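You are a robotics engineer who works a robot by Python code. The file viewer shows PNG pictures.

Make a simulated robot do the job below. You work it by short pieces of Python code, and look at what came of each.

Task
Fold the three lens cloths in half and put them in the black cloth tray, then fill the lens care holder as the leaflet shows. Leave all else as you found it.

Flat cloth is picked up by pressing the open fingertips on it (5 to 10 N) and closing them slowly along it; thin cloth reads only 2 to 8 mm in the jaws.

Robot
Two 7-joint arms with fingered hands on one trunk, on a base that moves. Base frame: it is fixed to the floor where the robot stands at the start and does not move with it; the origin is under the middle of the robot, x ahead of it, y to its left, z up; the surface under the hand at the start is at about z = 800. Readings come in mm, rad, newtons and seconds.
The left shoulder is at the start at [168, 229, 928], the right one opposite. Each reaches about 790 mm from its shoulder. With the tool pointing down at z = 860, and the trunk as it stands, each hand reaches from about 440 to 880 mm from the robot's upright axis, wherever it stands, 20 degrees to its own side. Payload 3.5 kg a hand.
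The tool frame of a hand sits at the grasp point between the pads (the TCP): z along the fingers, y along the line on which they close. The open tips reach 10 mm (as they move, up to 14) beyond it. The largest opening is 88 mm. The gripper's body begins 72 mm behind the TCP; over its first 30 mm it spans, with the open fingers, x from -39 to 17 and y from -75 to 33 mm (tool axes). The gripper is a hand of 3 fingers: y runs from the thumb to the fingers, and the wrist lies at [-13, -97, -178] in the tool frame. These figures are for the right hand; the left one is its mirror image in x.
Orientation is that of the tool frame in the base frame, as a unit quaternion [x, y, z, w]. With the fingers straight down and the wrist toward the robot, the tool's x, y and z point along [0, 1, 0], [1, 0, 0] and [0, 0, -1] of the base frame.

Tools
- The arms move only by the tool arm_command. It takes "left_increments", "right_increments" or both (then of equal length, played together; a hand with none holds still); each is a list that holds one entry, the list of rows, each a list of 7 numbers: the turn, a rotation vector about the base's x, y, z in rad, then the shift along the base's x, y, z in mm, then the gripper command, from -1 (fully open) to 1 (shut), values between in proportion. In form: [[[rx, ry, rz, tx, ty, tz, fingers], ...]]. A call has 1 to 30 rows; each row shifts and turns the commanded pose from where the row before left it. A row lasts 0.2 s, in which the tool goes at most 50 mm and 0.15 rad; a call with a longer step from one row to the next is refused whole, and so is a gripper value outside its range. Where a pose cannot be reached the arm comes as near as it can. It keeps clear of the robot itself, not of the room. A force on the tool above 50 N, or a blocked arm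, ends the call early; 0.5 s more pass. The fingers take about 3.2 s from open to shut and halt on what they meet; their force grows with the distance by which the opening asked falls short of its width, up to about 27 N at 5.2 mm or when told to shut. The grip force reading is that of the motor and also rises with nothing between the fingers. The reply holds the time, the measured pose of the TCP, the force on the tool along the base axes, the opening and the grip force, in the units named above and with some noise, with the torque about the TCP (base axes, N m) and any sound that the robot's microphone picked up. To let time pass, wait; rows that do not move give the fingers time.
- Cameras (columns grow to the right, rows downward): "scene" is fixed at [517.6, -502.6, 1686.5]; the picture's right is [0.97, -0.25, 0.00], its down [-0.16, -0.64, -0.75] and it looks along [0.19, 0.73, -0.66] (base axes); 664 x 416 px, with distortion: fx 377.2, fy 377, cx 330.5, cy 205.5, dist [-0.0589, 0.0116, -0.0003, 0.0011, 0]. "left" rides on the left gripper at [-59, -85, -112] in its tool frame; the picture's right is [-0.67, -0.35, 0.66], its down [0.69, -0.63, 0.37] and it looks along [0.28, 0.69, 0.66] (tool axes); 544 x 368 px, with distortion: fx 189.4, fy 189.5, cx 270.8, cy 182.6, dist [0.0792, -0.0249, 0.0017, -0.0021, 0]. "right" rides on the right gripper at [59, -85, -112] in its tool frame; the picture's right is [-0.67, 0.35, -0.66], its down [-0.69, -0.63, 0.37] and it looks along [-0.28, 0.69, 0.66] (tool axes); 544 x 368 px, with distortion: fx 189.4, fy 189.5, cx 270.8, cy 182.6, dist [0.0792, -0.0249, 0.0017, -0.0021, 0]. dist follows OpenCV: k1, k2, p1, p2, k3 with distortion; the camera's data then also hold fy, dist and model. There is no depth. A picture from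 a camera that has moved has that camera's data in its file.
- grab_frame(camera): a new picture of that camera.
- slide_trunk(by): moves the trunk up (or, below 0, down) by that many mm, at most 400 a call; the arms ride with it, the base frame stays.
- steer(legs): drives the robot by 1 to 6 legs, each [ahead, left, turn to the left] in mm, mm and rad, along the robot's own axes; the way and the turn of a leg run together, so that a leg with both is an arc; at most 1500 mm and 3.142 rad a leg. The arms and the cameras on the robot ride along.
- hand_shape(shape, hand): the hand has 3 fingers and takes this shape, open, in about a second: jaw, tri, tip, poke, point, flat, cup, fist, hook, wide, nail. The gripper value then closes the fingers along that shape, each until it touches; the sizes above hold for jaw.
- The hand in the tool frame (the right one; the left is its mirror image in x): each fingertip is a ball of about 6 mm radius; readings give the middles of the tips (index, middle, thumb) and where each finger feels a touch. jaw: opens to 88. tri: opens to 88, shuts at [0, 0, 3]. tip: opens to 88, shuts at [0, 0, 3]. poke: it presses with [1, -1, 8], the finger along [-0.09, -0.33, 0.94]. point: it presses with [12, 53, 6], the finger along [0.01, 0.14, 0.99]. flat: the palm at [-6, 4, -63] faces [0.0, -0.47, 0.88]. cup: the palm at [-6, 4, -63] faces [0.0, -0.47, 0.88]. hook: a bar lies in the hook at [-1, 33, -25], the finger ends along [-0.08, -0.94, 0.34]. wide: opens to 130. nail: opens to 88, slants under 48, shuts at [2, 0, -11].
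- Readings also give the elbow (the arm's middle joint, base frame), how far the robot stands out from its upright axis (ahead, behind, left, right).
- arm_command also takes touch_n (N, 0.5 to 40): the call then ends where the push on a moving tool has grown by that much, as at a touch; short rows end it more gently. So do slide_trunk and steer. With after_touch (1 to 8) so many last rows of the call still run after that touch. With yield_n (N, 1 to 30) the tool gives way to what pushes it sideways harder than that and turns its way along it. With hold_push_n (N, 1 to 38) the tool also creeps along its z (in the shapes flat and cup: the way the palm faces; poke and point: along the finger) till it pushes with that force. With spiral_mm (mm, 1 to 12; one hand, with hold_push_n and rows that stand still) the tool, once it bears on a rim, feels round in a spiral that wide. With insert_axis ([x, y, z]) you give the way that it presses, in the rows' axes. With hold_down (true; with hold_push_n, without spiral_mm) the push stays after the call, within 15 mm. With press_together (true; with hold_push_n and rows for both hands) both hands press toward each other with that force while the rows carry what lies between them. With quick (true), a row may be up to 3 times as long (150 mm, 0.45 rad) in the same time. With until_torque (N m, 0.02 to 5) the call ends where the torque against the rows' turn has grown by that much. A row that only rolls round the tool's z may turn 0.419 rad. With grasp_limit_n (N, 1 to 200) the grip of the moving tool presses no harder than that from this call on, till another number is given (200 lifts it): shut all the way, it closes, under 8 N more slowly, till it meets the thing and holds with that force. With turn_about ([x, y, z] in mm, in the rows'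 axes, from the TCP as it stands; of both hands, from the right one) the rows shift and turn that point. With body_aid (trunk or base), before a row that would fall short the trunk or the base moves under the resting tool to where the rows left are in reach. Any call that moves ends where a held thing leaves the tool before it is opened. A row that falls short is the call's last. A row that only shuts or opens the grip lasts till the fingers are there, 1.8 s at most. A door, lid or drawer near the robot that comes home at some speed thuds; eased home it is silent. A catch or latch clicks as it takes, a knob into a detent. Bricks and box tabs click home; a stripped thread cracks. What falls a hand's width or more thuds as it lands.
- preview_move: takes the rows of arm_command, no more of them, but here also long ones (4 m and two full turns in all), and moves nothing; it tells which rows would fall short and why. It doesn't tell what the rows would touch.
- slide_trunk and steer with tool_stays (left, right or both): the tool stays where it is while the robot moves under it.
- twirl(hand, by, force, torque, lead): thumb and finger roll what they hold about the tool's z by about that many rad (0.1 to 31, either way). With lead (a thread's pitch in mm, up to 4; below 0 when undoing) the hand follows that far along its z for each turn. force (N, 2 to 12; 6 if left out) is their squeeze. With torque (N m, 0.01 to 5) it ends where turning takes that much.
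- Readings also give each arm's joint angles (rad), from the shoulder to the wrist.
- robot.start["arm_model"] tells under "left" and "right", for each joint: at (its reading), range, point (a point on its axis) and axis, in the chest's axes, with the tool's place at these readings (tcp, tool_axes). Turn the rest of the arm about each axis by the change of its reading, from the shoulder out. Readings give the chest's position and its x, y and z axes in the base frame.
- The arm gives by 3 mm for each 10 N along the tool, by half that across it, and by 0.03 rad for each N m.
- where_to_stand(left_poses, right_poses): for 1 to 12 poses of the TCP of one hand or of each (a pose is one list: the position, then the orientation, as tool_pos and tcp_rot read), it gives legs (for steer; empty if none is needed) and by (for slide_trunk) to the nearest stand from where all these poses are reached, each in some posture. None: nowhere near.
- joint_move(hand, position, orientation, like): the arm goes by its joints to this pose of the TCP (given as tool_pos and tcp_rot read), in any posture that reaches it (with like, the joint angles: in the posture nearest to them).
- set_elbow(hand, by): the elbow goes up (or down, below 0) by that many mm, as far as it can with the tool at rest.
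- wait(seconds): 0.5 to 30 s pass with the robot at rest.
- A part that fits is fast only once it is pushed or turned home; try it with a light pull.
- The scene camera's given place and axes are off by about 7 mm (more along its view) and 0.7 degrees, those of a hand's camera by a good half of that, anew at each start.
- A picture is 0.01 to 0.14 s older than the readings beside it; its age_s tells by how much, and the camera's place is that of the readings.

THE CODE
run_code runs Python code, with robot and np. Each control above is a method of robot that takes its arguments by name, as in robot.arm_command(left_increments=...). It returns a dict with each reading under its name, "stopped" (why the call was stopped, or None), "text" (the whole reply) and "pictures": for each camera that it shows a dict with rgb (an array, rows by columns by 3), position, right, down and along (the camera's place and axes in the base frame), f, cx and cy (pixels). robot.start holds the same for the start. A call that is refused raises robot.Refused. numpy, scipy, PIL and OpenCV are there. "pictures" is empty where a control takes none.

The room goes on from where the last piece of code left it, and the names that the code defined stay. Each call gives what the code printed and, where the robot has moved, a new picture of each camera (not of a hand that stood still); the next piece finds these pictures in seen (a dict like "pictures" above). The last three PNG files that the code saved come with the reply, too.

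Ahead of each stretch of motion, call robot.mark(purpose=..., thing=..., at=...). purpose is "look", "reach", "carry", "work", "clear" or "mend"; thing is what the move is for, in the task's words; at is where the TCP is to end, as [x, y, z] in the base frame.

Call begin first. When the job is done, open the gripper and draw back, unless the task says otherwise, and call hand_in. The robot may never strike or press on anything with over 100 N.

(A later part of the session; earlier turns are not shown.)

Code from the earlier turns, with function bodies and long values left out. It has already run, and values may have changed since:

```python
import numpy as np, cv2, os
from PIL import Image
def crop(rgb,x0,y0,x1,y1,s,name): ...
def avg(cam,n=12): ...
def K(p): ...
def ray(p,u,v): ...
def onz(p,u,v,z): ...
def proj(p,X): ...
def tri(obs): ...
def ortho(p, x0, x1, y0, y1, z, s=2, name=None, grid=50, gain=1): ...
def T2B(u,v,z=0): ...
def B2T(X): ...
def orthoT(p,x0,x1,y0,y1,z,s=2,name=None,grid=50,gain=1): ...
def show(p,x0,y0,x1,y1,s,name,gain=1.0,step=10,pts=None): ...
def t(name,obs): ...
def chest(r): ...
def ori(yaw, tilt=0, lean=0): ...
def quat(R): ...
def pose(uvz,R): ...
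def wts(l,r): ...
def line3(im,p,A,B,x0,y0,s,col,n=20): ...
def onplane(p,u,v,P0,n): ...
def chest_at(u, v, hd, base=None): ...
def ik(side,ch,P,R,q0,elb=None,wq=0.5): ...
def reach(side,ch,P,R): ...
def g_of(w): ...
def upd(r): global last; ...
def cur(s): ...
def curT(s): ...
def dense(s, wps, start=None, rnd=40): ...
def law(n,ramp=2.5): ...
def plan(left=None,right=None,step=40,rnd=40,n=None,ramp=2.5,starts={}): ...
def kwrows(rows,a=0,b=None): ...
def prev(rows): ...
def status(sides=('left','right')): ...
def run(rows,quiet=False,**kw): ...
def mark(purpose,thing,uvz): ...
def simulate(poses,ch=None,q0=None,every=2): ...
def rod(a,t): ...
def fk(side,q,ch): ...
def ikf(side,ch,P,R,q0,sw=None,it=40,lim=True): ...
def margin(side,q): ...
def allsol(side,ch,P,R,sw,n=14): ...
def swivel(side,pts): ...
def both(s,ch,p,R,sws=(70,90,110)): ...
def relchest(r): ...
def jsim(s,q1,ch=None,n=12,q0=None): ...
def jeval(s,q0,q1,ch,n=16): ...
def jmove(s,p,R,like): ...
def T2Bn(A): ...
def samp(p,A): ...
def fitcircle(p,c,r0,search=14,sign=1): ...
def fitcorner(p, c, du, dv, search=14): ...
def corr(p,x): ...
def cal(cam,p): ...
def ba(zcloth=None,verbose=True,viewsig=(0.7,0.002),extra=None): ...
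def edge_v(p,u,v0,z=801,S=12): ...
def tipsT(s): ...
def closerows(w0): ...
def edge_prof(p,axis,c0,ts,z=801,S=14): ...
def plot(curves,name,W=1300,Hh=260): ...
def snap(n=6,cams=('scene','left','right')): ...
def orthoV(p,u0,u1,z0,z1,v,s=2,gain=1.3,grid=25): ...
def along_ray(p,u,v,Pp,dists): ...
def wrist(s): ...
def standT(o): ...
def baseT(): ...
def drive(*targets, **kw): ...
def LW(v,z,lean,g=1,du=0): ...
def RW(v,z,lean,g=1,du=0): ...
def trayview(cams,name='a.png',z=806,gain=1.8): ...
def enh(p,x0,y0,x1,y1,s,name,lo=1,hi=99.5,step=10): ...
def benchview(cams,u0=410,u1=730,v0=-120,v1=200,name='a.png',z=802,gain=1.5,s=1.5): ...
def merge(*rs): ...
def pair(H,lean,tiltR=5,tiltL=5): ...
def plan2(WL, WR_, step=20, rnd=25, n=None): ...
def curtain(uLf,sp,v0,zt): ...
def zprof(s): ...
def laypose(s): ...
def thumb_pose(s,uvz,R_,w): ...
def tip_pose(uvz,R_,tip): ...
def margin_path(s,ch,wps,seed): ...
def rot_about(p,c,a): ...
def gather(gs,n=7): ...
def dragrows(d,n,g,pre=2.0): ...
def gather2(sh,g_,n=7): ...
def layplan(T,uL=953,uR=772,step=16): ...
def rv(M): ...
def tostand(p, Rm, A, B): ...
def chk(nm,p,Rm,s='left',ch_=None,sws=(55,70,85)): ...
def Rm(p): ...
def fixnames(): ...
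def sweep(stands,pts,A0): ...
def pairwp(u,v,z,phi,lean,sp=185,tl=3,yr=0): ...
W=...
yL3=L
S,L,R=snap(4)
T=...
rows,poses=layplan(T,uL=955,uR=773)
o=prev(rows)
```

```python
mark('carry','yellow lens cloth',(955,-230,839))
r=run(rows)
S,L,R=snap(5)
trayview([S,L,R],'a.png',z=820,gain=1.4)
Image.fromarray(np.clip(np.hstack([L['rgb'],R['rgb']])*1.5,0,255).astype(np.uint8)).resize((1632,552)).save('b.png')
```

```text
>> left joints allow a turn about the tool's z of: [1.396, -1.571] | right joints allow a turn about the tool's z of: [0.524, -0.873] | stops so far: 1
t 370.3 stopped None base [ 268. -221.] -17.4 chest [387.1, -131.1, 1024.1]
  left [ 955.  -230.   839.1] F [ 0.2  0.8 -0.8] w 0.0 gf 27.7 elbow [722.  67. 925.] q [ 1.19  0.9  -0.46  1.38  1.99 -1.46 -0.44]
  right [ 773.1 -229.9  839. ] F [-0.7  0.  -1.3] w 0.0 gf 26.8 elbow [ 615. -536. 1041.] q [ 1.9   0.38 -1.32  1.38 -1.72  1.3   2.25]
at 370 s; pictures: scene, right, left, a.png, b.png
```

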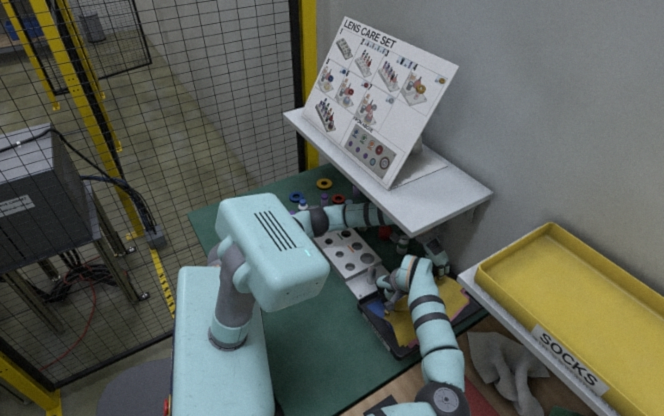

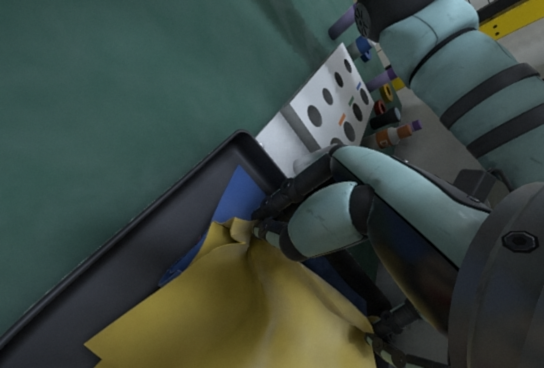

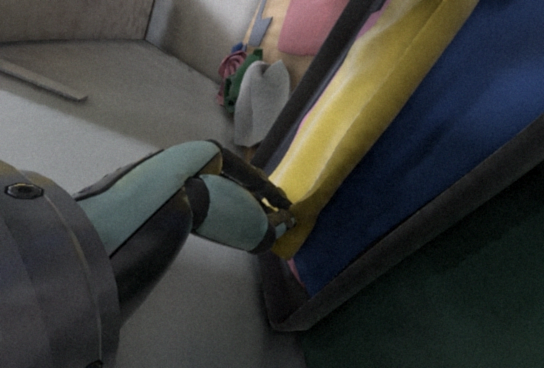

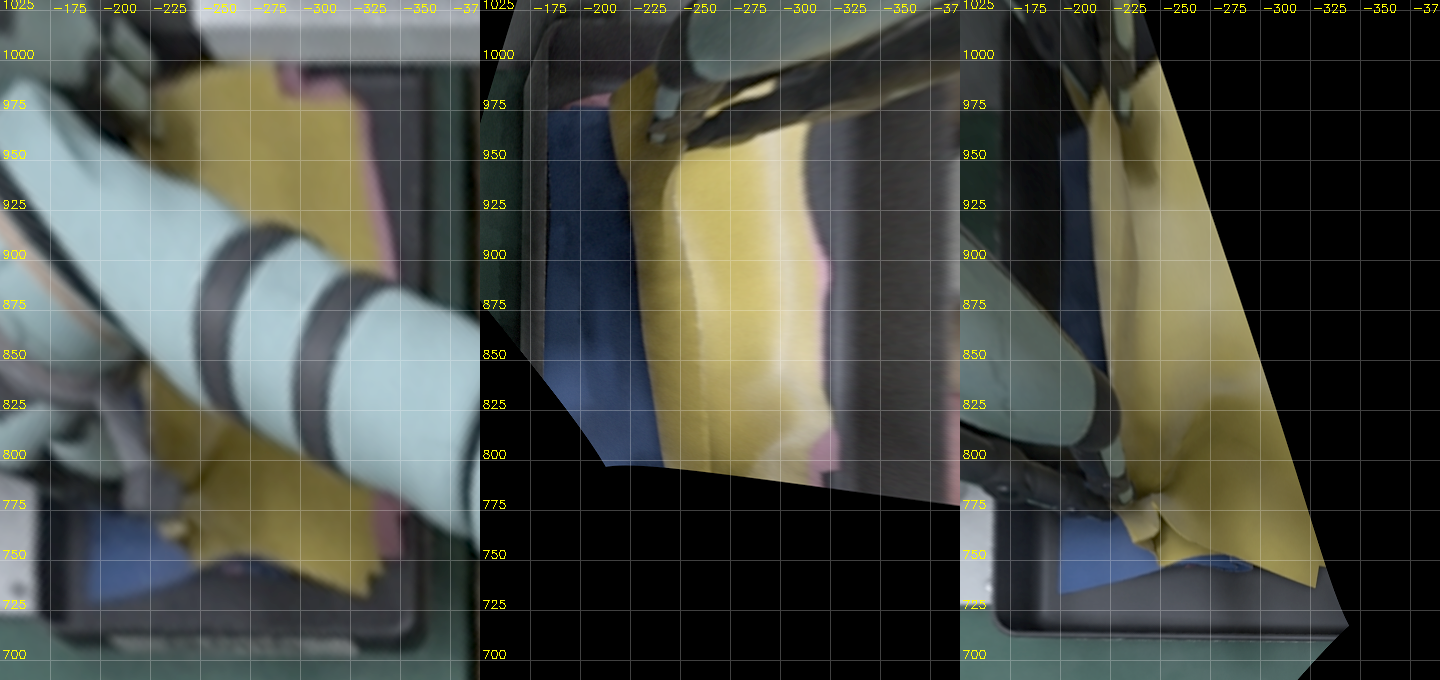

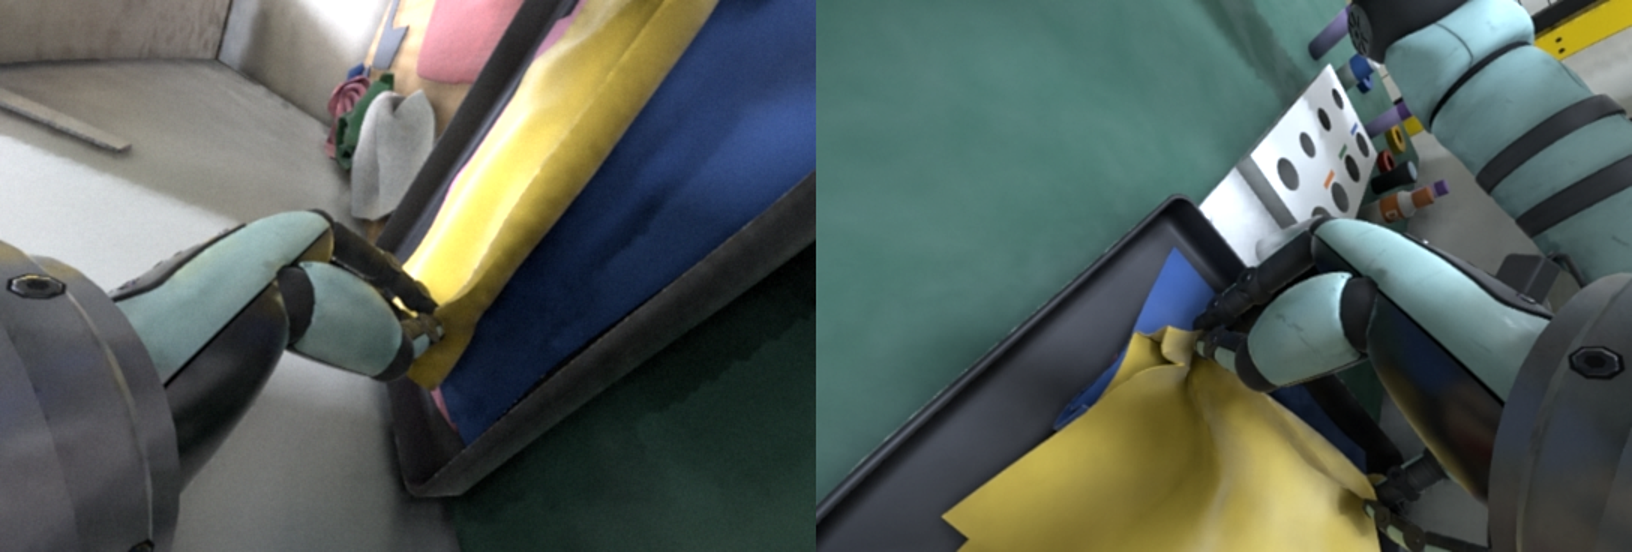

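```python
S=cal('scene',avg('scene',14)[0]); L=cal('left',avg('left',12)[0]); R=cal('right',avg('right',10)[0])
show(S,415,245,485,315,13,'a.png',1.7)
show(L,240,140,360,310,6,'b.png',2.0)
show(R,280,250,440,368,6,'c.png',1.8)
```

```text
at 370 s; pictures: a.png, b.png, c.png
```

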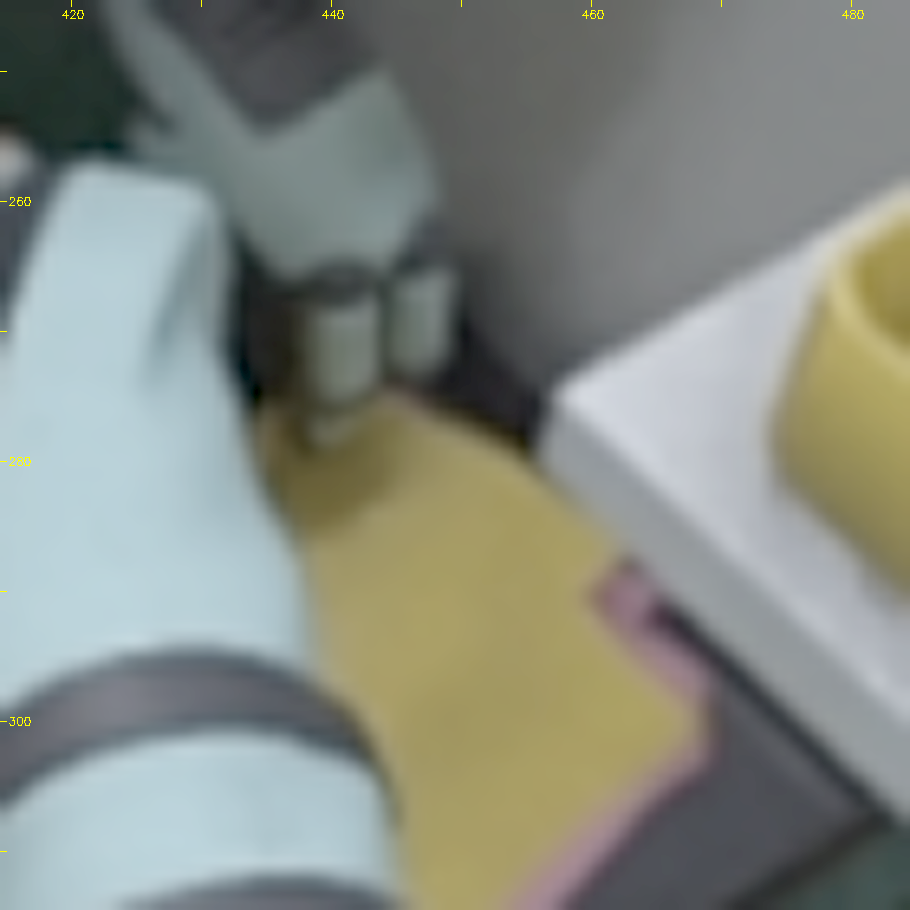

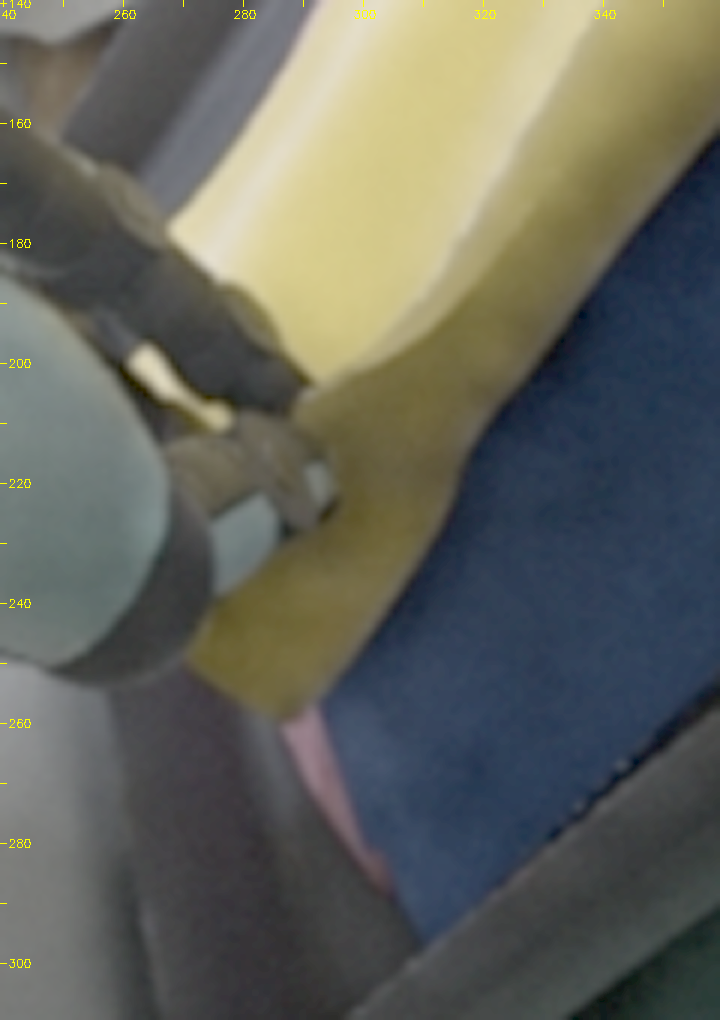

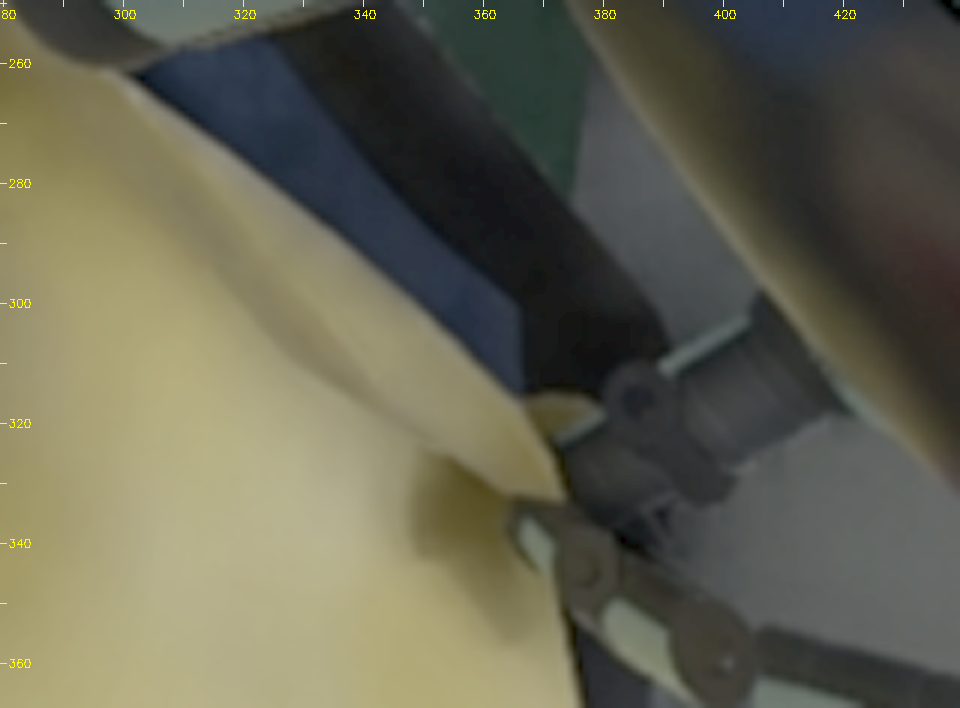

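```python
mark('work','yellow lens cloth',(955,-210,838))
rows,poses=plan2([((955,-210,839),ori(-90,10,7),1.0)],[((774,-229,838),ori(90,3,-10),1.0)],n=5)
o=prev(rows)
r=run(rows)
S,L,R=snap(8)
trayview([S,L,R],'a.png',z=818,gain=1.4)
show(S,415,245,485,315,13,'b.png',1.7)
```

```text
preview: 5 rows every row is in reach
left fingertips at the last pose, as now bent (base frame): [[972.0, 77.0, 835.0], [982.0, 91.0, 838.0], [973.0, 85.0, 839.0]]
right fingertips at the last pose, as now bent (base frame): [[802.0, 9.0, 835.0], [817.0, 12.0, 836.0], [810.0, 4.0, 838.0]]
   >> left joints allow a turn about the tool's z of: [3.665, -1.745] | right joints allow a turn about the tool's z of: [0.524, -0.873] | stops so far: 1
t 371.8 stopped None base [ 268. -221.] -17.4 chest [387.1, -131.0, 1024.1]
  left [ 955.3 -210.2  839.2] F [-0.8 -1.  -1. ] w 0.0 gf 26.6 elbow [717.  79. 928.] q [ 1.17  0.94 -0.45  1.4   2.01 -1.48 -0.45]
  right [ 774.1 -228.5  837.7] F [ 0.7  0.4 -1.1] w 0.0 gf 27.0 elbow [ 615. -534. 1040.] q [ 1.9   0.37 -1.32  1.37 -1.72  1.3   2.25]
at 372 s; pictures: scene, left, a.png, b.png
```

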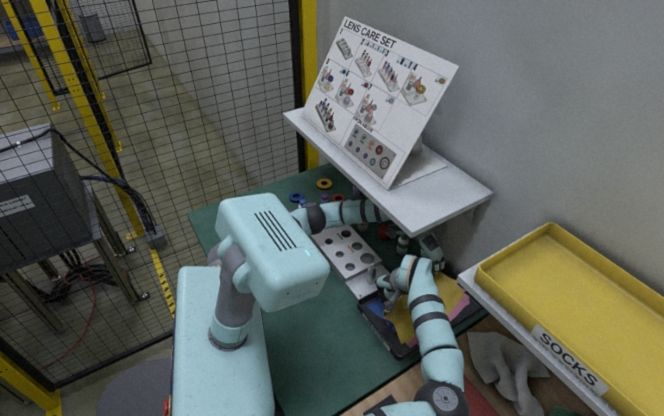

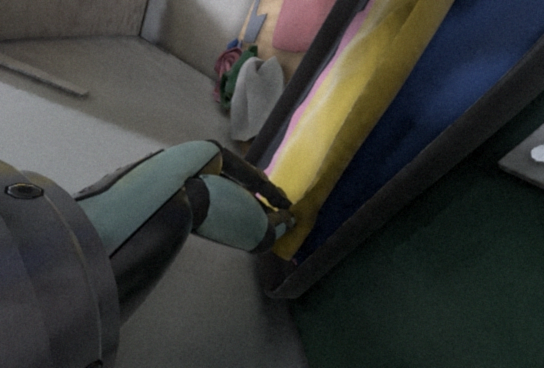

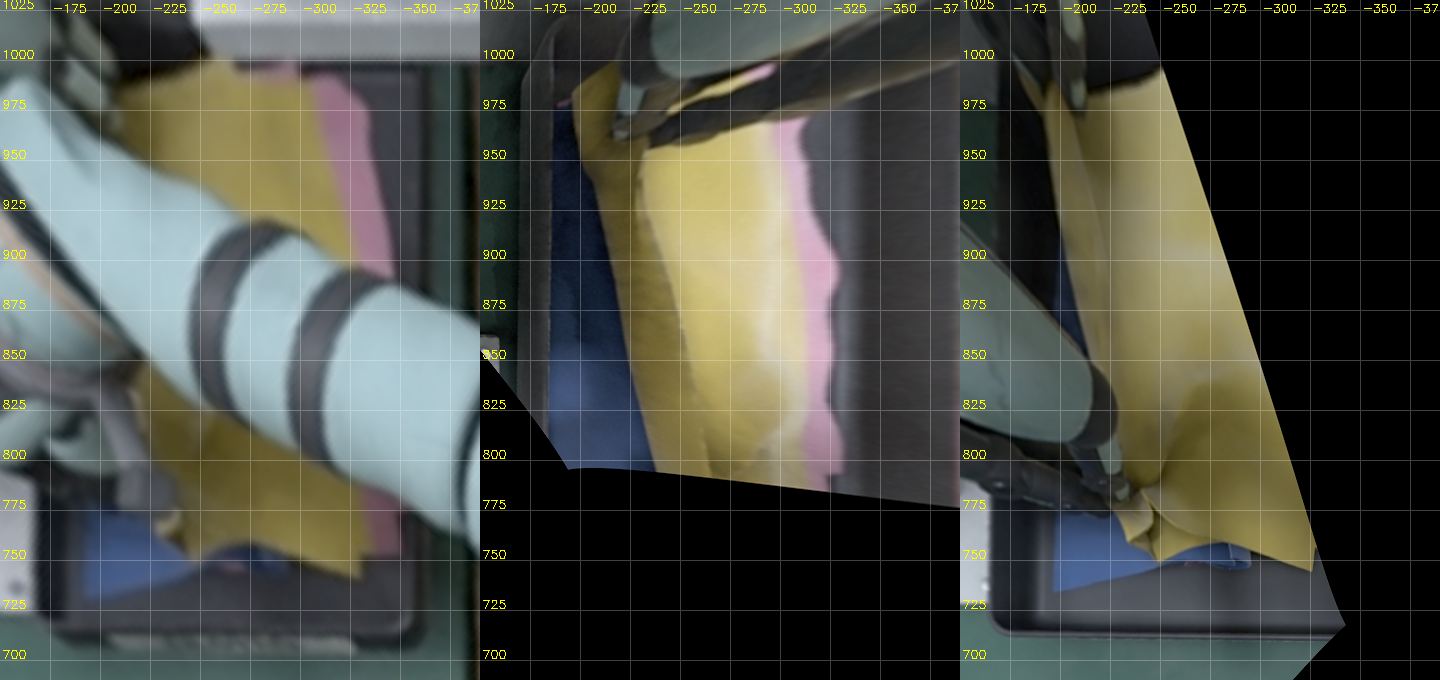

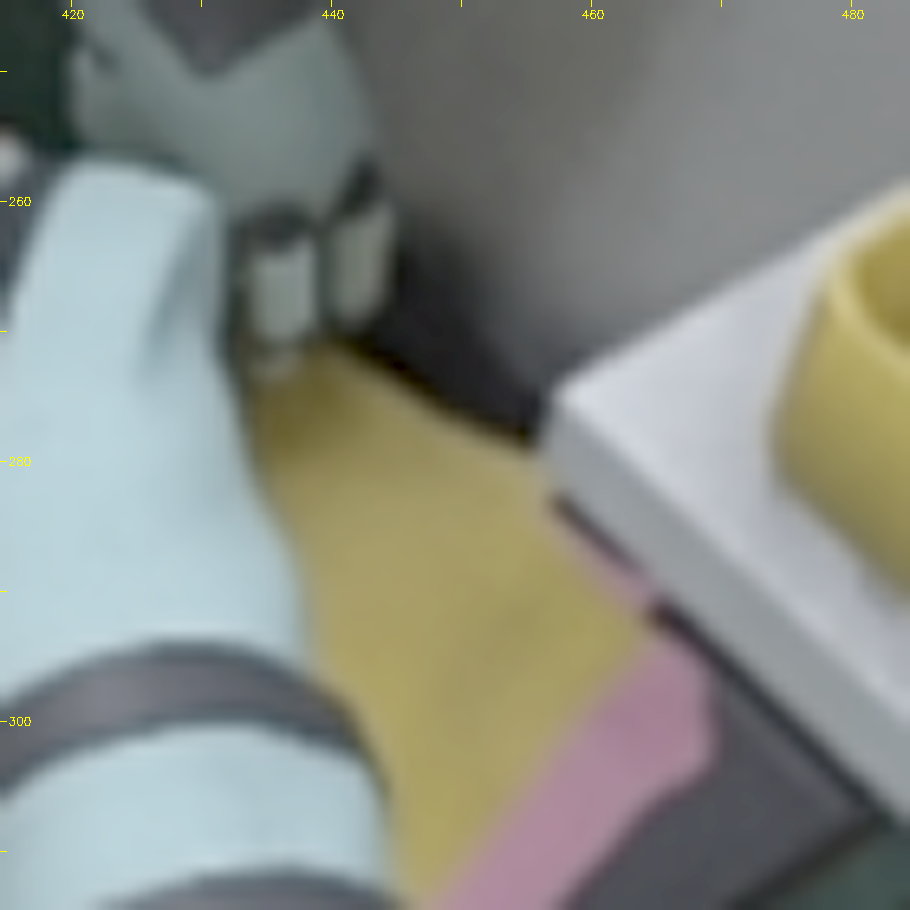

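```python
show(yL3,330,250,450,350,8,'a.png',1.5)
o_,d_=np.array(yL3['position']),None
def rayT(p,x,y):
    r_=ray(p,x,y)
    d=r_[1] if isinstance(r_,tuple) else r_
    return B2T(p['position']),B2T(d)
tcp=np.array([690,107.6,956.3]); e1=np.array([np.cos(np.radians(28)),np.sin(np.radians(28)),0]); e2=np.array([-e1[1],e1[0],0])
for nm,xy in (('left layer',(370,313)),('right layer',(402,305))):
    o2,d2=rayT(yL3,*xy)
    for off in (15,0,-15):
        P=o2+d2*(off-(o2-tcp)@e2)/(d2@e2); print(nm,off,np.round([(P-tcp)@e1,P[2]-tcp[2]]), round(np.linalg.norm(P-tcp)))
```

```text
left layer 15 [ 24. -97.] 101
left layer 0 [  36. -115.] 121
left layer -15 [  48. -134.] 143
right layer 15 [   4. -109.] 110
right layer 0 [  13. -129.] 130
right layer -15 [  22. -149.] 152
at 372 s; pictures: a.png
```

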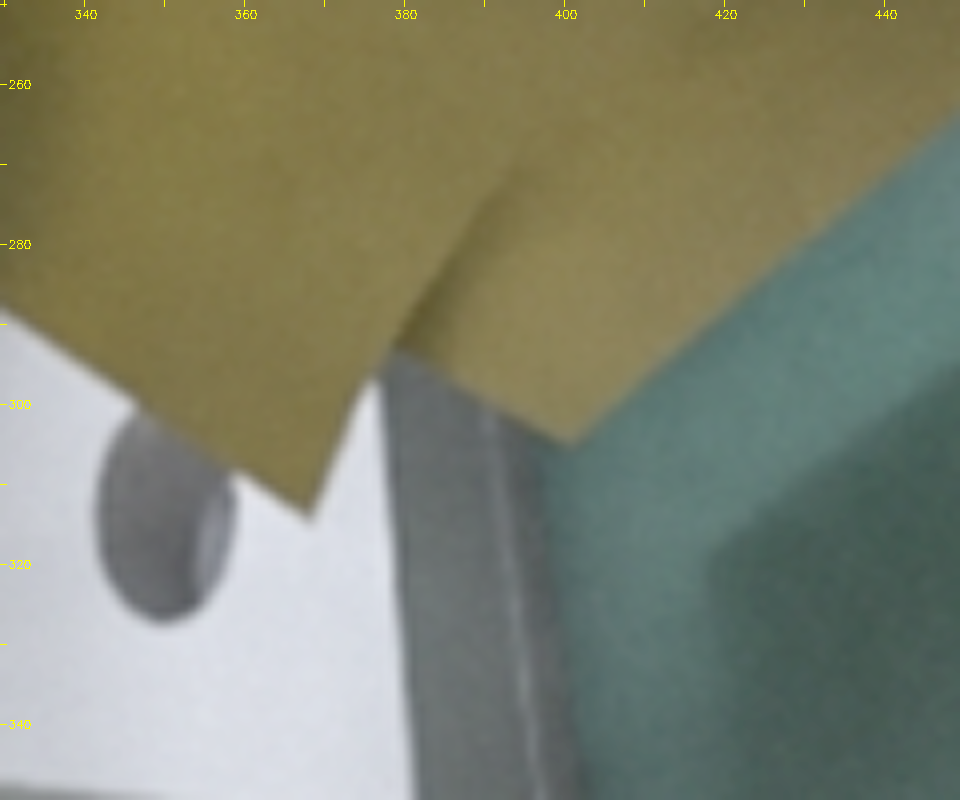

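```python
T=[(-252,882,14,9),(-285,927,25,24),(-285,964,35,35),(-143,964,35,35),(-141,910,21,25),(-176,910,20,25),(-208,901,14,25),(-238,885,6,25),(-264,868,-2,25),(-285,852,-8,25),(-302,843,-10,25)]
rows,poses=layplan(T,uL=955,uR=773,step=20)
o=prev(rows); simulate(poses,every=2)
```

```text
preview: 29 rows every row is in reach
left fingertips at the last pose, as now bent (base frame): [[999.0, -10.0, 838.0], [1009.0, 3.0, 843.0], [1000.0, -3.0, 843.0]]
right fingertips at the last pose, as now bent (base frame): [[822.0, -60.0, 840.0], [837.0, -57.0, 840.0], [831.0, -66.0, 839.0]]
left 0 tcp [ 955. -214.  843.] err 0.0 elb [721.  74. 927.] wr [ 940.  -94. 1006.] [ 1.19  0.92 -0.45  1.37  2.02 -1.48 -0.46]
left 2 tcp [ 955. -236.  865.] err 0.0 elb [726.  63. 931.] wr [ 941. -106. 1021.] [ 1.22  0.89 -0.44  1.35  2.04 -1.47 -0.45]
left 4 tcp [ 955. -260.  893.] err 0.0 elb [731.  50. 934.] wr [ 943. -116. 1035.] [ 1.26  0.86 -0.41  1.33  2.06 -1.45 -0.46]
left 6 tcp [ 955. -282.  925.] err 0.0 elb [735.  37. 934.] wr [ 946. -121. 1047.] [ 1.28  0.81 -0.36  1.3   2.11 -1.41 -0.51]
left 8 tcp [ 955. -283.  960.] err 0.0 elb [733.  36. 927.] wr [ 952. -102. 1053.] [ 1.26  0.79 -0.26  1.28  2.21 -1.39 -0.59]
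left 10 tcp [ 955. -247.  964.] err 0.0 elb [726.  59. 927.] wr [ 952.  -66. 1055.] [ 1.21  0.85 -0.21  1.3   2.29 -1.44 -0.6 ]
left 12 tcp [ 955. -208.  964.] err 0.0 elb [718.  82. 928.] wr [ 952.  -26. 1055.] [ 1.16  0.92 -0.16  1.31  2.38 -1.5  -0.61]
left 14 tcp [ 955. -168.  964.] err 0.0 elb [709. 103. 930.] wr [ 952.   13. 1055.] [ 1.11  0.98 -0.11  1.29  2.46 -1.57 -0.63]
left 16 tcp [ 955. -142.  949.] err 0.0 elb [702. 117. 933.] wr [ 950.   33. 1052.] [ 1.08  1.03 -0.11  1.29  2.48 -1.61 -0.63]
left 18 tcp [ 955. -144.  913.] err 0.0 elb [702. 118. 934.] wr [ 945.   10. 1044.] [ 1.08  1.04 -0.2   1.34  2.34 -1.61 -0.58]
left 20 tcp [ 955. -180.  908.] err 0.0 elb [712.  98. 933.] wr [ 944.  -31. 1045.] [ 1.14  0.99 -0.26  1.36  2.24 -1.56 -0.53]
left 22 tcp [ 955. -218.  896.] err 0.0 elb [727.  71. 942.] wr [ 941.  -88. 1051.] [ 1.24  0.93 -0.38  1.36  2.09 -1.56 -0.4 ]
left 24 tcp [ 955. -252.  876.] err 0.0 elb [740.  35. 952.] wr [ 937. -150. 1050.] [ 1.35  0.85 -0.52  1.32  1.95 -1.61 -0.27]
left 26 tcp [ 955. -284.  853.] err 0.0 elb [749.  -8. 961.] wr [ 935. -212. 1042.] [ 1.45  0.74 -0.65  1.23  1.84 -1.66 -0.17]
left 28 tcp [ 955. -302.  843.] err 0.0 elb [750. -29. 962.] wr [ 934. -237. 1034.] [ 1.49  0.68 -0.69  1.17  1.79 -1.66 -0.16]
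right 0 tcp [ 774. -231.  842.] err 0.0 elb [ 615. -539. 1035.] wr [ 777. -301. 1032.] [ 1.88  0.39 -1.3   1.37 -1.7   1.29  2.22]
right 2 tcp [ 773. -243.  865.] err 0.0 elb [ 606. -574. 1020.] wr [ 777. -344. 1040.] [ 1.8   0.49 -1.19  1.45 -1.63  1.24  2.17]
right 4 tcp [ 773. -260.  893.] err 0.0 elb [ 592. -607. 1000.] wr [ 778. -393. 1046.] [ 1.69  0.57 -1.06  1.5  -1.52  1.2   2.07]
right 6 tcp [ 773. -282.  925.] err 0.0 elb [ 576. -632.  981.] wr [ 779. -441. 1051.] [ 1.59  0.64 -0.92  1.53 -1.4   1.21  1.95]
right 8 tcp [ 773. -283.  960.] err 0.0 elb [ 570. -635.  961.] wr [ 781. -463. 1052.] [ 1.51  0.63 -0.79  1.52 -1.29  1.19  1.88]
right 10 tcp [ 773. -247.  964.] err 0.0 elb [ 582. -614.  962.] wr [ 781. -429. 1055.] [ 1.55  0.55 -0.81  1.51 -1.32  1.13  1.95]
right 12 tcp [ 773. -208.  964.] err 0.0 elb [ 594. -588.  965.] wr [ 781. -389. 1055.] [ 1.59  0.47 -0.84  1.47 -1.35  1.06  2.01]
right 14 tcp [ 773. -168.  964.] err 0.0 elb [ 604. -559.  969.] wr [ 781. -349. 1055.] [ 1.63  0.38 -0.87  1.42 -1.38  1.01  2.06]
right 16 tcp [ 773. -142.  949.] err 0.0 elb [ 610. -538.  974.] wr [ 781. -319. 1048.] [ 1.67  0.31 -0.92  1.37 -1.42  0.98  2.1 ]
right 18 tcp [ 773. -144.  913.] err 0.0 elb [ 612. -534.  980.] wr [ 779. -307. 1034.] [ 1.69  0.31 -1.01  1.36 -1.48  1.    2.14]
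right 20 tcp [ 773. -180.  908.] err 0.0 elb [ 604. -564.  973.] wr [ 779. -343. 1029.] [ 1.65  0.4  -1.    1.43 -1.46  1.03  2.09]
right 22 tcp [ 773. -218.  896.] err 0.0 elb [ 592. -592.  963.] wr [ 779. -381. 1017.] [ 1.59  0.49 -0.98  1.48 -1.43  1.06  2.02]
right 24 tcp [ 773. -252.  876.] err 0.0 elb [ 578. -615.  951.] wr [ 779. -415.  997.] [ 1.52  0.56 -0.97  1.5  -1.41  1.09  1.94]
right 26 tcp [ 773. -284.  853.] err 0.0 elb [ 564. -634.  938.] wr [ 779. -447.  974.] [ 1.45  0.61 -0.96  1.51 -1.39  1.12  1.84]
right 28 tcp [ 773. -302.  843.] err 0.0 elb [ 556. -643.  933.] wr [ 779. -465.  964.] [ 1.42  0.64 -0.96  1.51 -1.37  1.14  1.78]
at 372 s; pictures: scene
```

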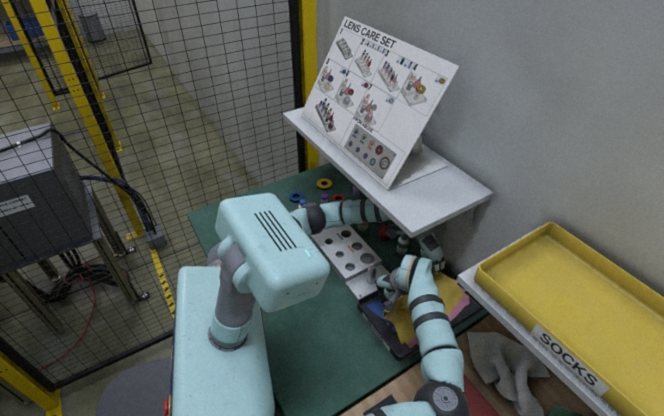

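```python
rows,poses=layplan(T[:4],uL=955,uR=773,step=20)
mark('mend','yellow lens cloth',(955,-143,964))
o=prev(rows)
r=run(rows)
S,L,R=snap(5)
trayview([S],'a.png',z=815,gain=1.6)
Image.fromarray(np.clip(np.hstack([L['rgb'],R['rgb']])*1.6,0,255).astype(np.uint8)).resize((1632,552)).save('b.png')
show(S,330,200,490,360,5,'c.png',1.5)
```

```text
preview: 18 rows every row is in reach
left fingertips at the last pose, as now bent (base frame): [[951.0, 141.0, 963.0], [963.0, 154.0, 961.0], [953.0, 150.0, 963.0]]
right fingertips at the last pose, as now bent (base frame): [[775.0, 93.0, 961.0], [790.0, 96.0, 961.0], [783.0, 87.0, 959.0]]
   >> left joints allow a turn about the tool's z of: [0.698, -2.793] | right joints allow a turn about the tool's z of: [0.349, -1.047] | stops so far: 1
t 375.8 stopped None base [ 268. -221.] -17.4 chest [386.9, -130.5, 1024.0]
  left [ 955.  -141.9  963.6] F [-0.1  0.3 -2.2] w 0.0 gf 27.2 elbow [701. 118. 934.] q [ 1.07  1.03 -0.07  1.3   2.52 -1.61 -0.64]
  right [ 773.7 -143.   964.2] F [ 0.3 -0.4 -0.2] w 0.0 gf 27.0 elbow [ 609. -543.  976.] q [ 1.67  0.33 -0.9   1.4  -1.39  0.96  2.11]
at 377 s; pictures: scene, right, left, a.png, b.png, c.png
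```

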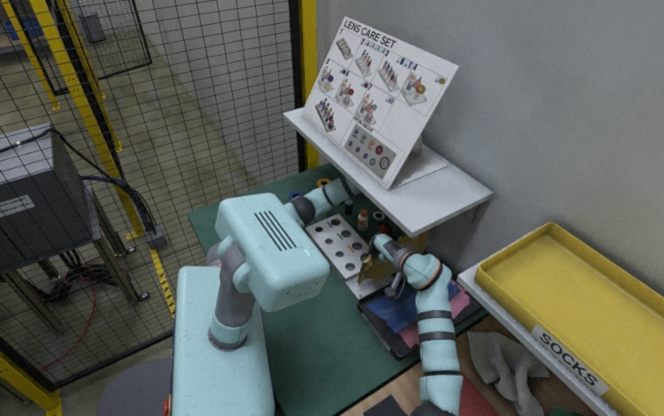

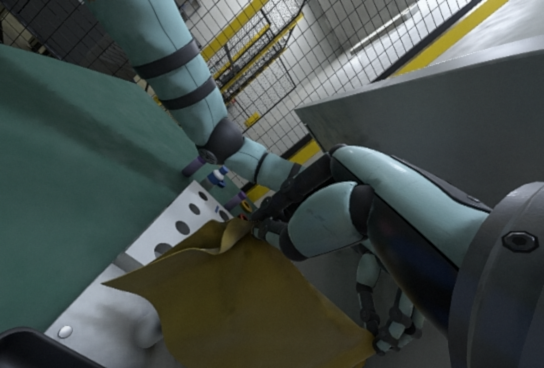

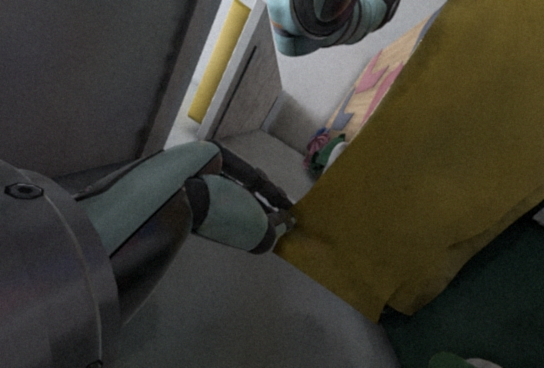

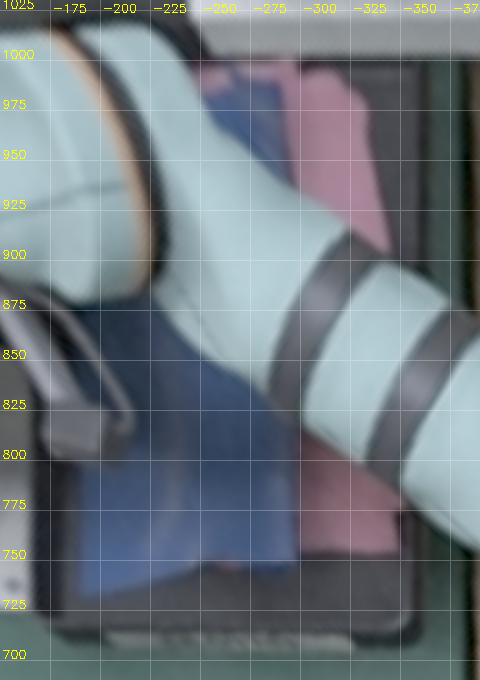

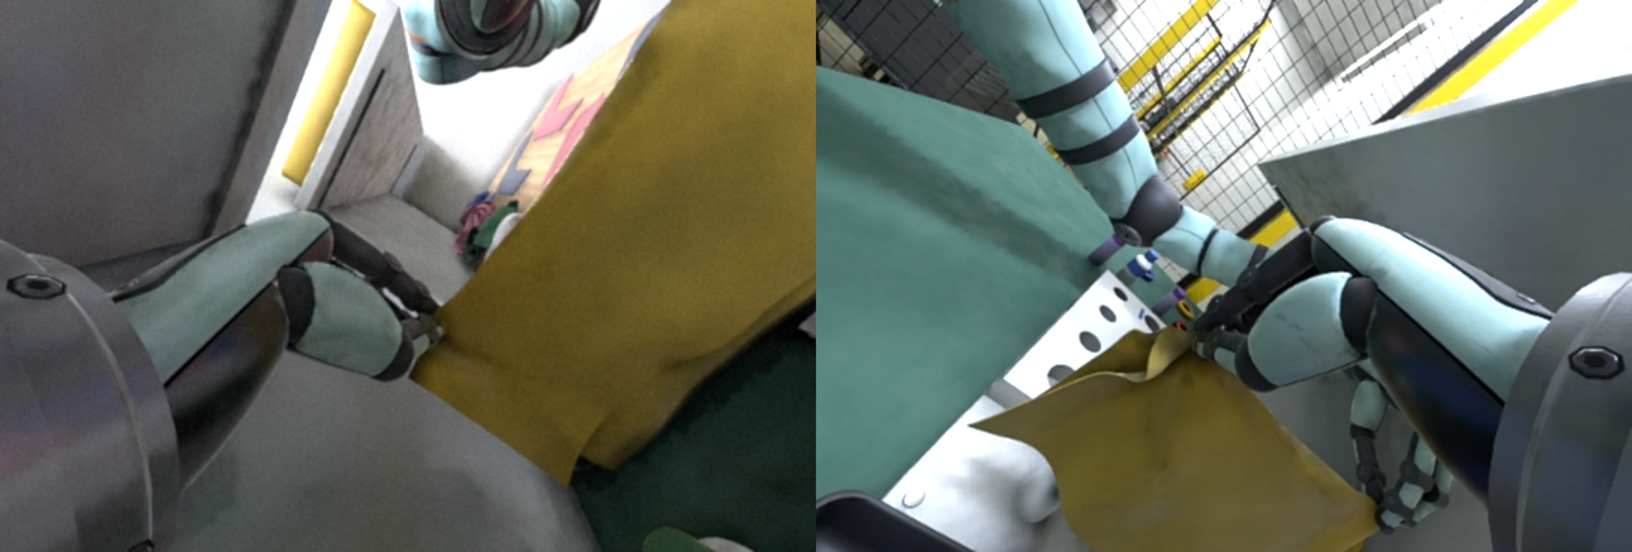

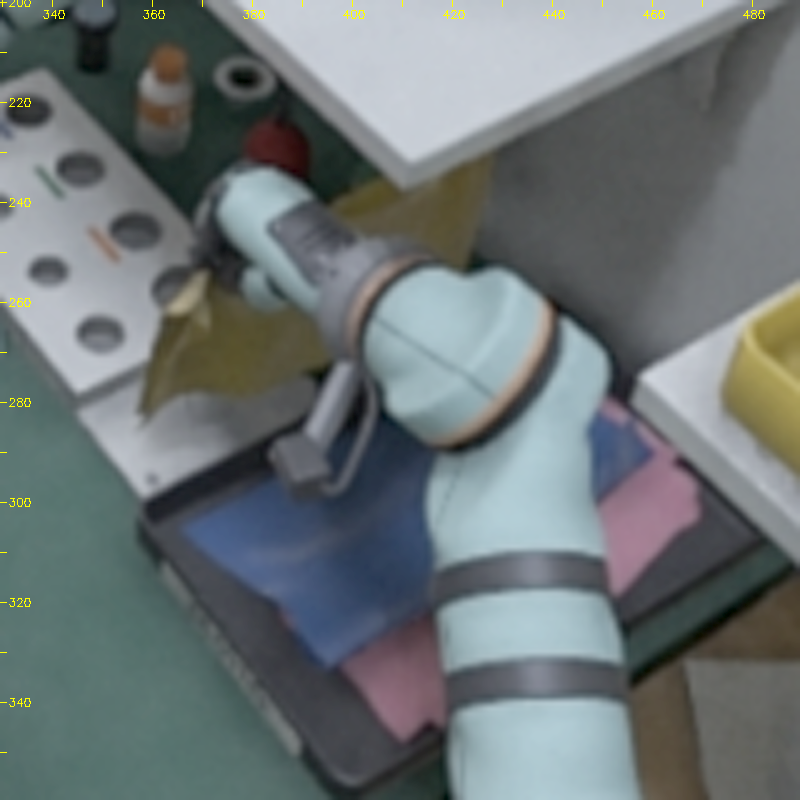

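```python
rows,poses=layplan([(-143,910,21,25)]+T[5:],uL=955,uR=773,step=16)
mark('carry','yellow lens cloth',(955,-302,843))
o=prev(rows)
r=run(rows)
S,L,R=snap(8)
trayview([S,L,R],'a.png',z=820,gain=1.4)
Image.fromarray(np.clip(np.hstack([L['rgb'],R['rgb']])*1.6,0,255).astype(np.uint8)).resize((1632,552)).save('b.png')
show(S,355,250,485,355,7,'c.png',1.6)
```

```text
preview: 17 rows every row is in reach
left fingertips at the last pose, as now bent (base frame): [[1000.0, -11.0, 838.0], [1009.0, 3.0, 843.0], [1000.0, -3.0, 844.0]]
right fingertips at the last pose, as now bent (base frame): [[822.0, -61.0, 841.0], [837.0, -57.0, 840.0], [830.0, -65.0, 839.0]]
   >> left joints allow a turn about the tool's z of: [0.698, -2.269] | right joints allow a turn about the tool's z of: [0.524, -6.283] | stops so far: 1
t 380.8 stopped None base [ 268. -221.] -17.4 chest [387.4, -132.0, 1023.9]
  left [ 954.9 -303.6  843.4] F [ 1.3  1.9 -0.4] w 0.0 gf 27.2 elbow [750. -23. 966.] q [ 1.49  0.7  -0.72  1.2   1.81 -1.64 -0.14]
  right [ 772.9 -302.6  843.3] F [-0.8 -0.5 -0.3] w 0.0 gf 27.4 elbow [ 555. -647.  938.] q [ 1.43  0.66 -0.97  1.53 -1.35  1.12  1.79]
at 381 s; pictures: scene, right, left, a.png, b.png, c.png
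```

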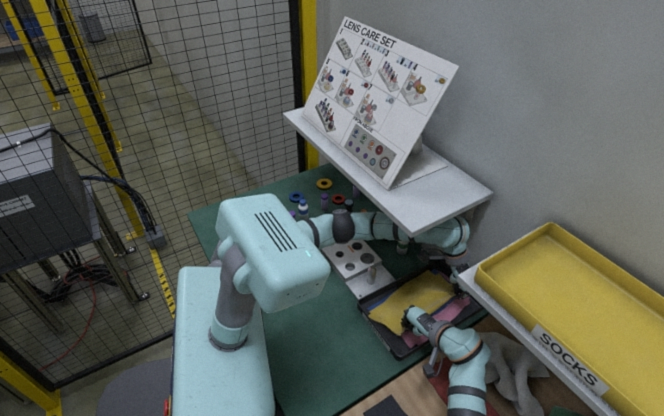

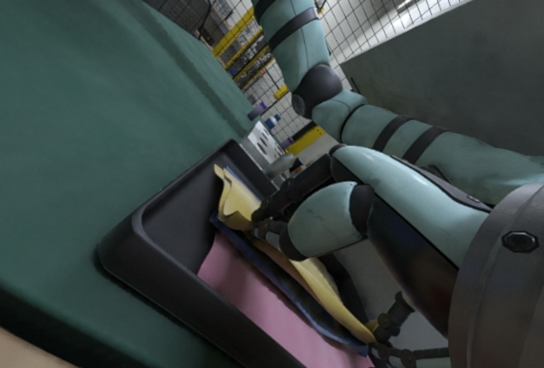

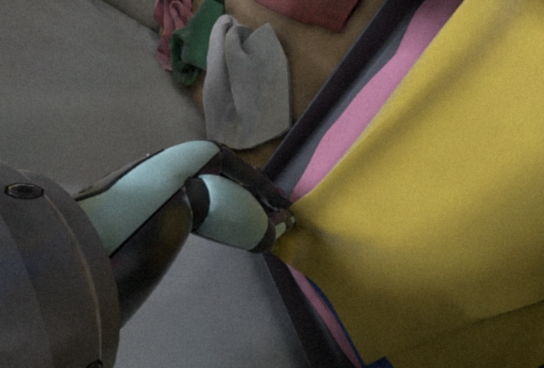

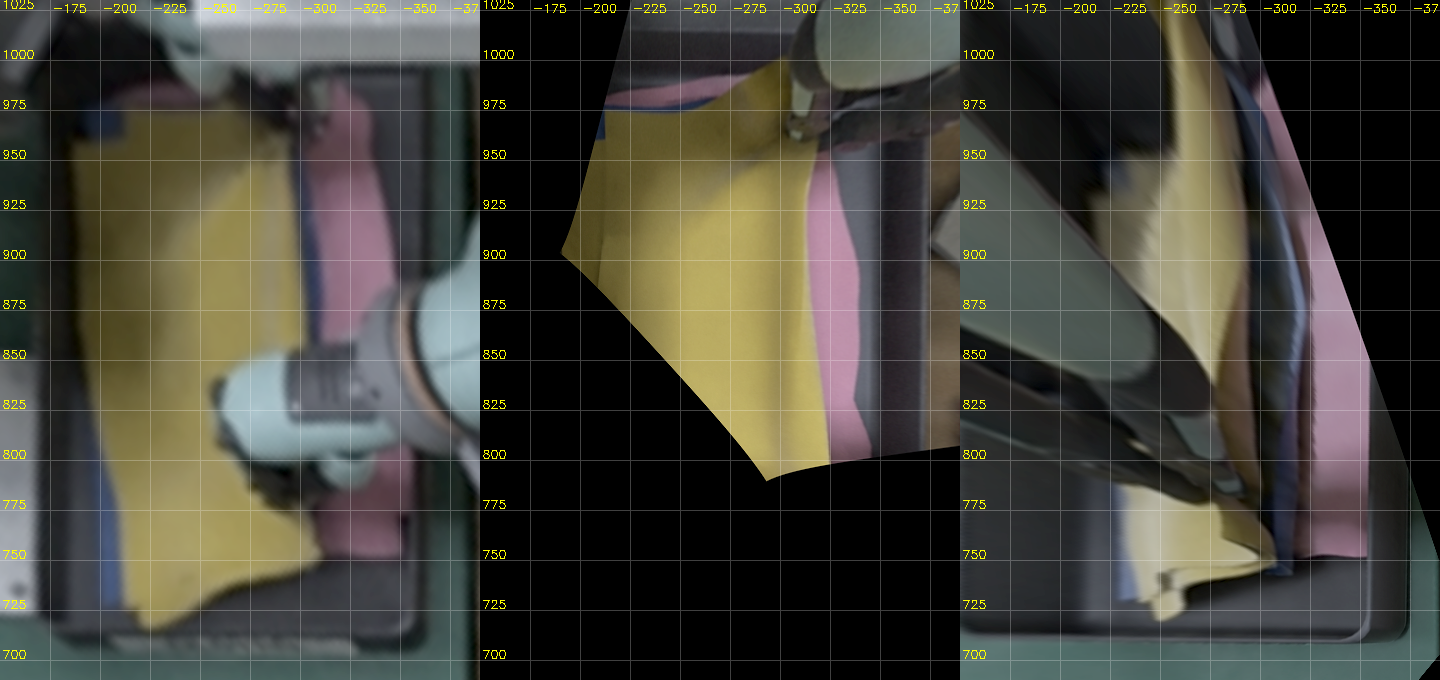

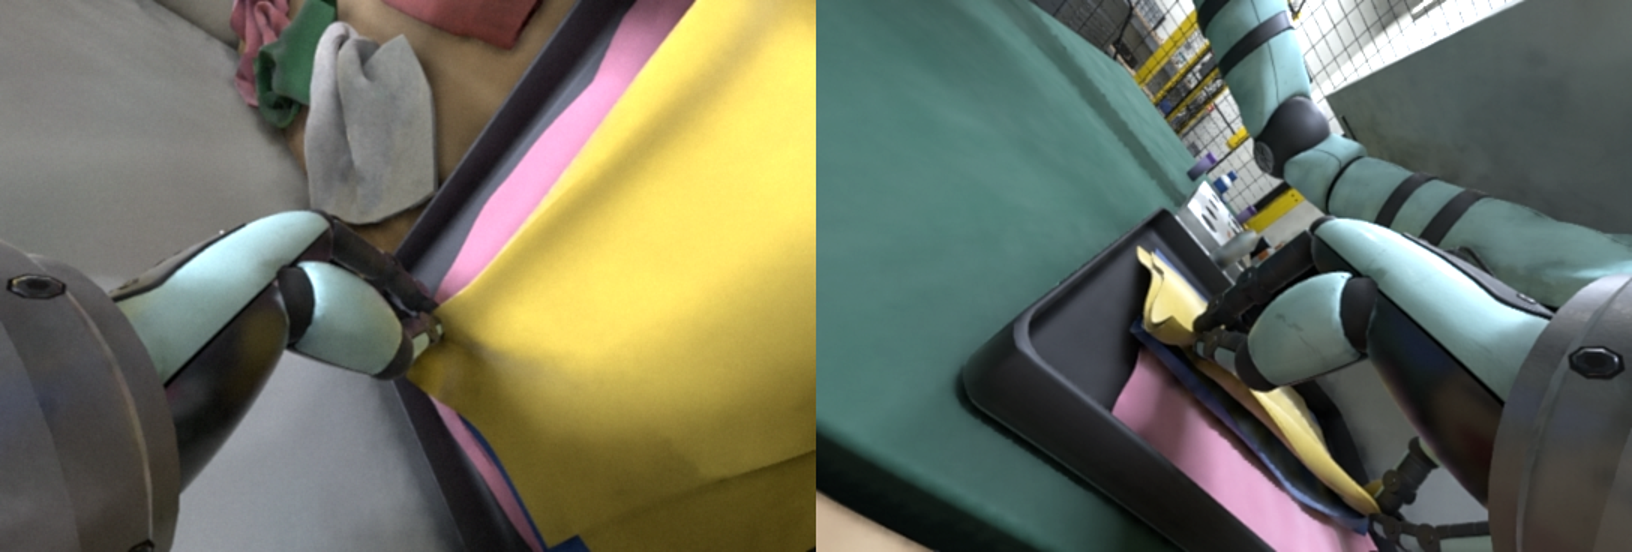

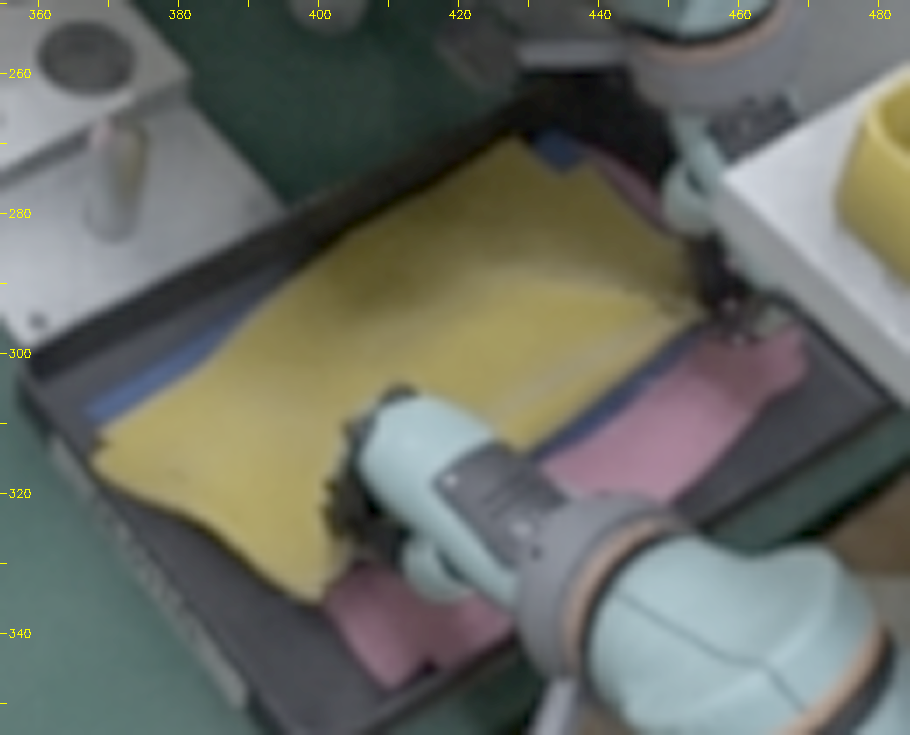

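```python
g=g_of(30)
mark('clear','yellow lens cloth',(950,-303,890))
r=run({s:[[0,0,0,0,0,0,g]] for s in ('left','right')})
S,L,R=snap(8)
trayview([S,L,R],'a.png',z=820,gain=1.4)
```

```text
>> left joints allow a turn about the tool's z of: [0.698, -2.269] | right joints allow a turn about the tool's z of: [0.524, -6.283] | stops so far: 1
t 382.0 stopped None base [ 268. -221.] -17.4 chest [387.4, -132.1, 1023.9]
  left [ 955.5 -303.4  842.6] F [ 1.1  1.4 -0.4] w 30.6 gf 0.1 elbow [750. -23. 966.] q [ 1.49  0.7  -0.72  1.2   1.81 -1.64 -0.14]
  right [ 772.9 -302.5  843.4] F [-0.9 -0.5 -0.3] w 30.4 gf 0.1 elbow [ 555. -647.  938.] q [ 1.43  0.66 -0.97  1.53 -1.35  1.12  1.79]
at 382 s; pictures: scene, right, left, a.png
```

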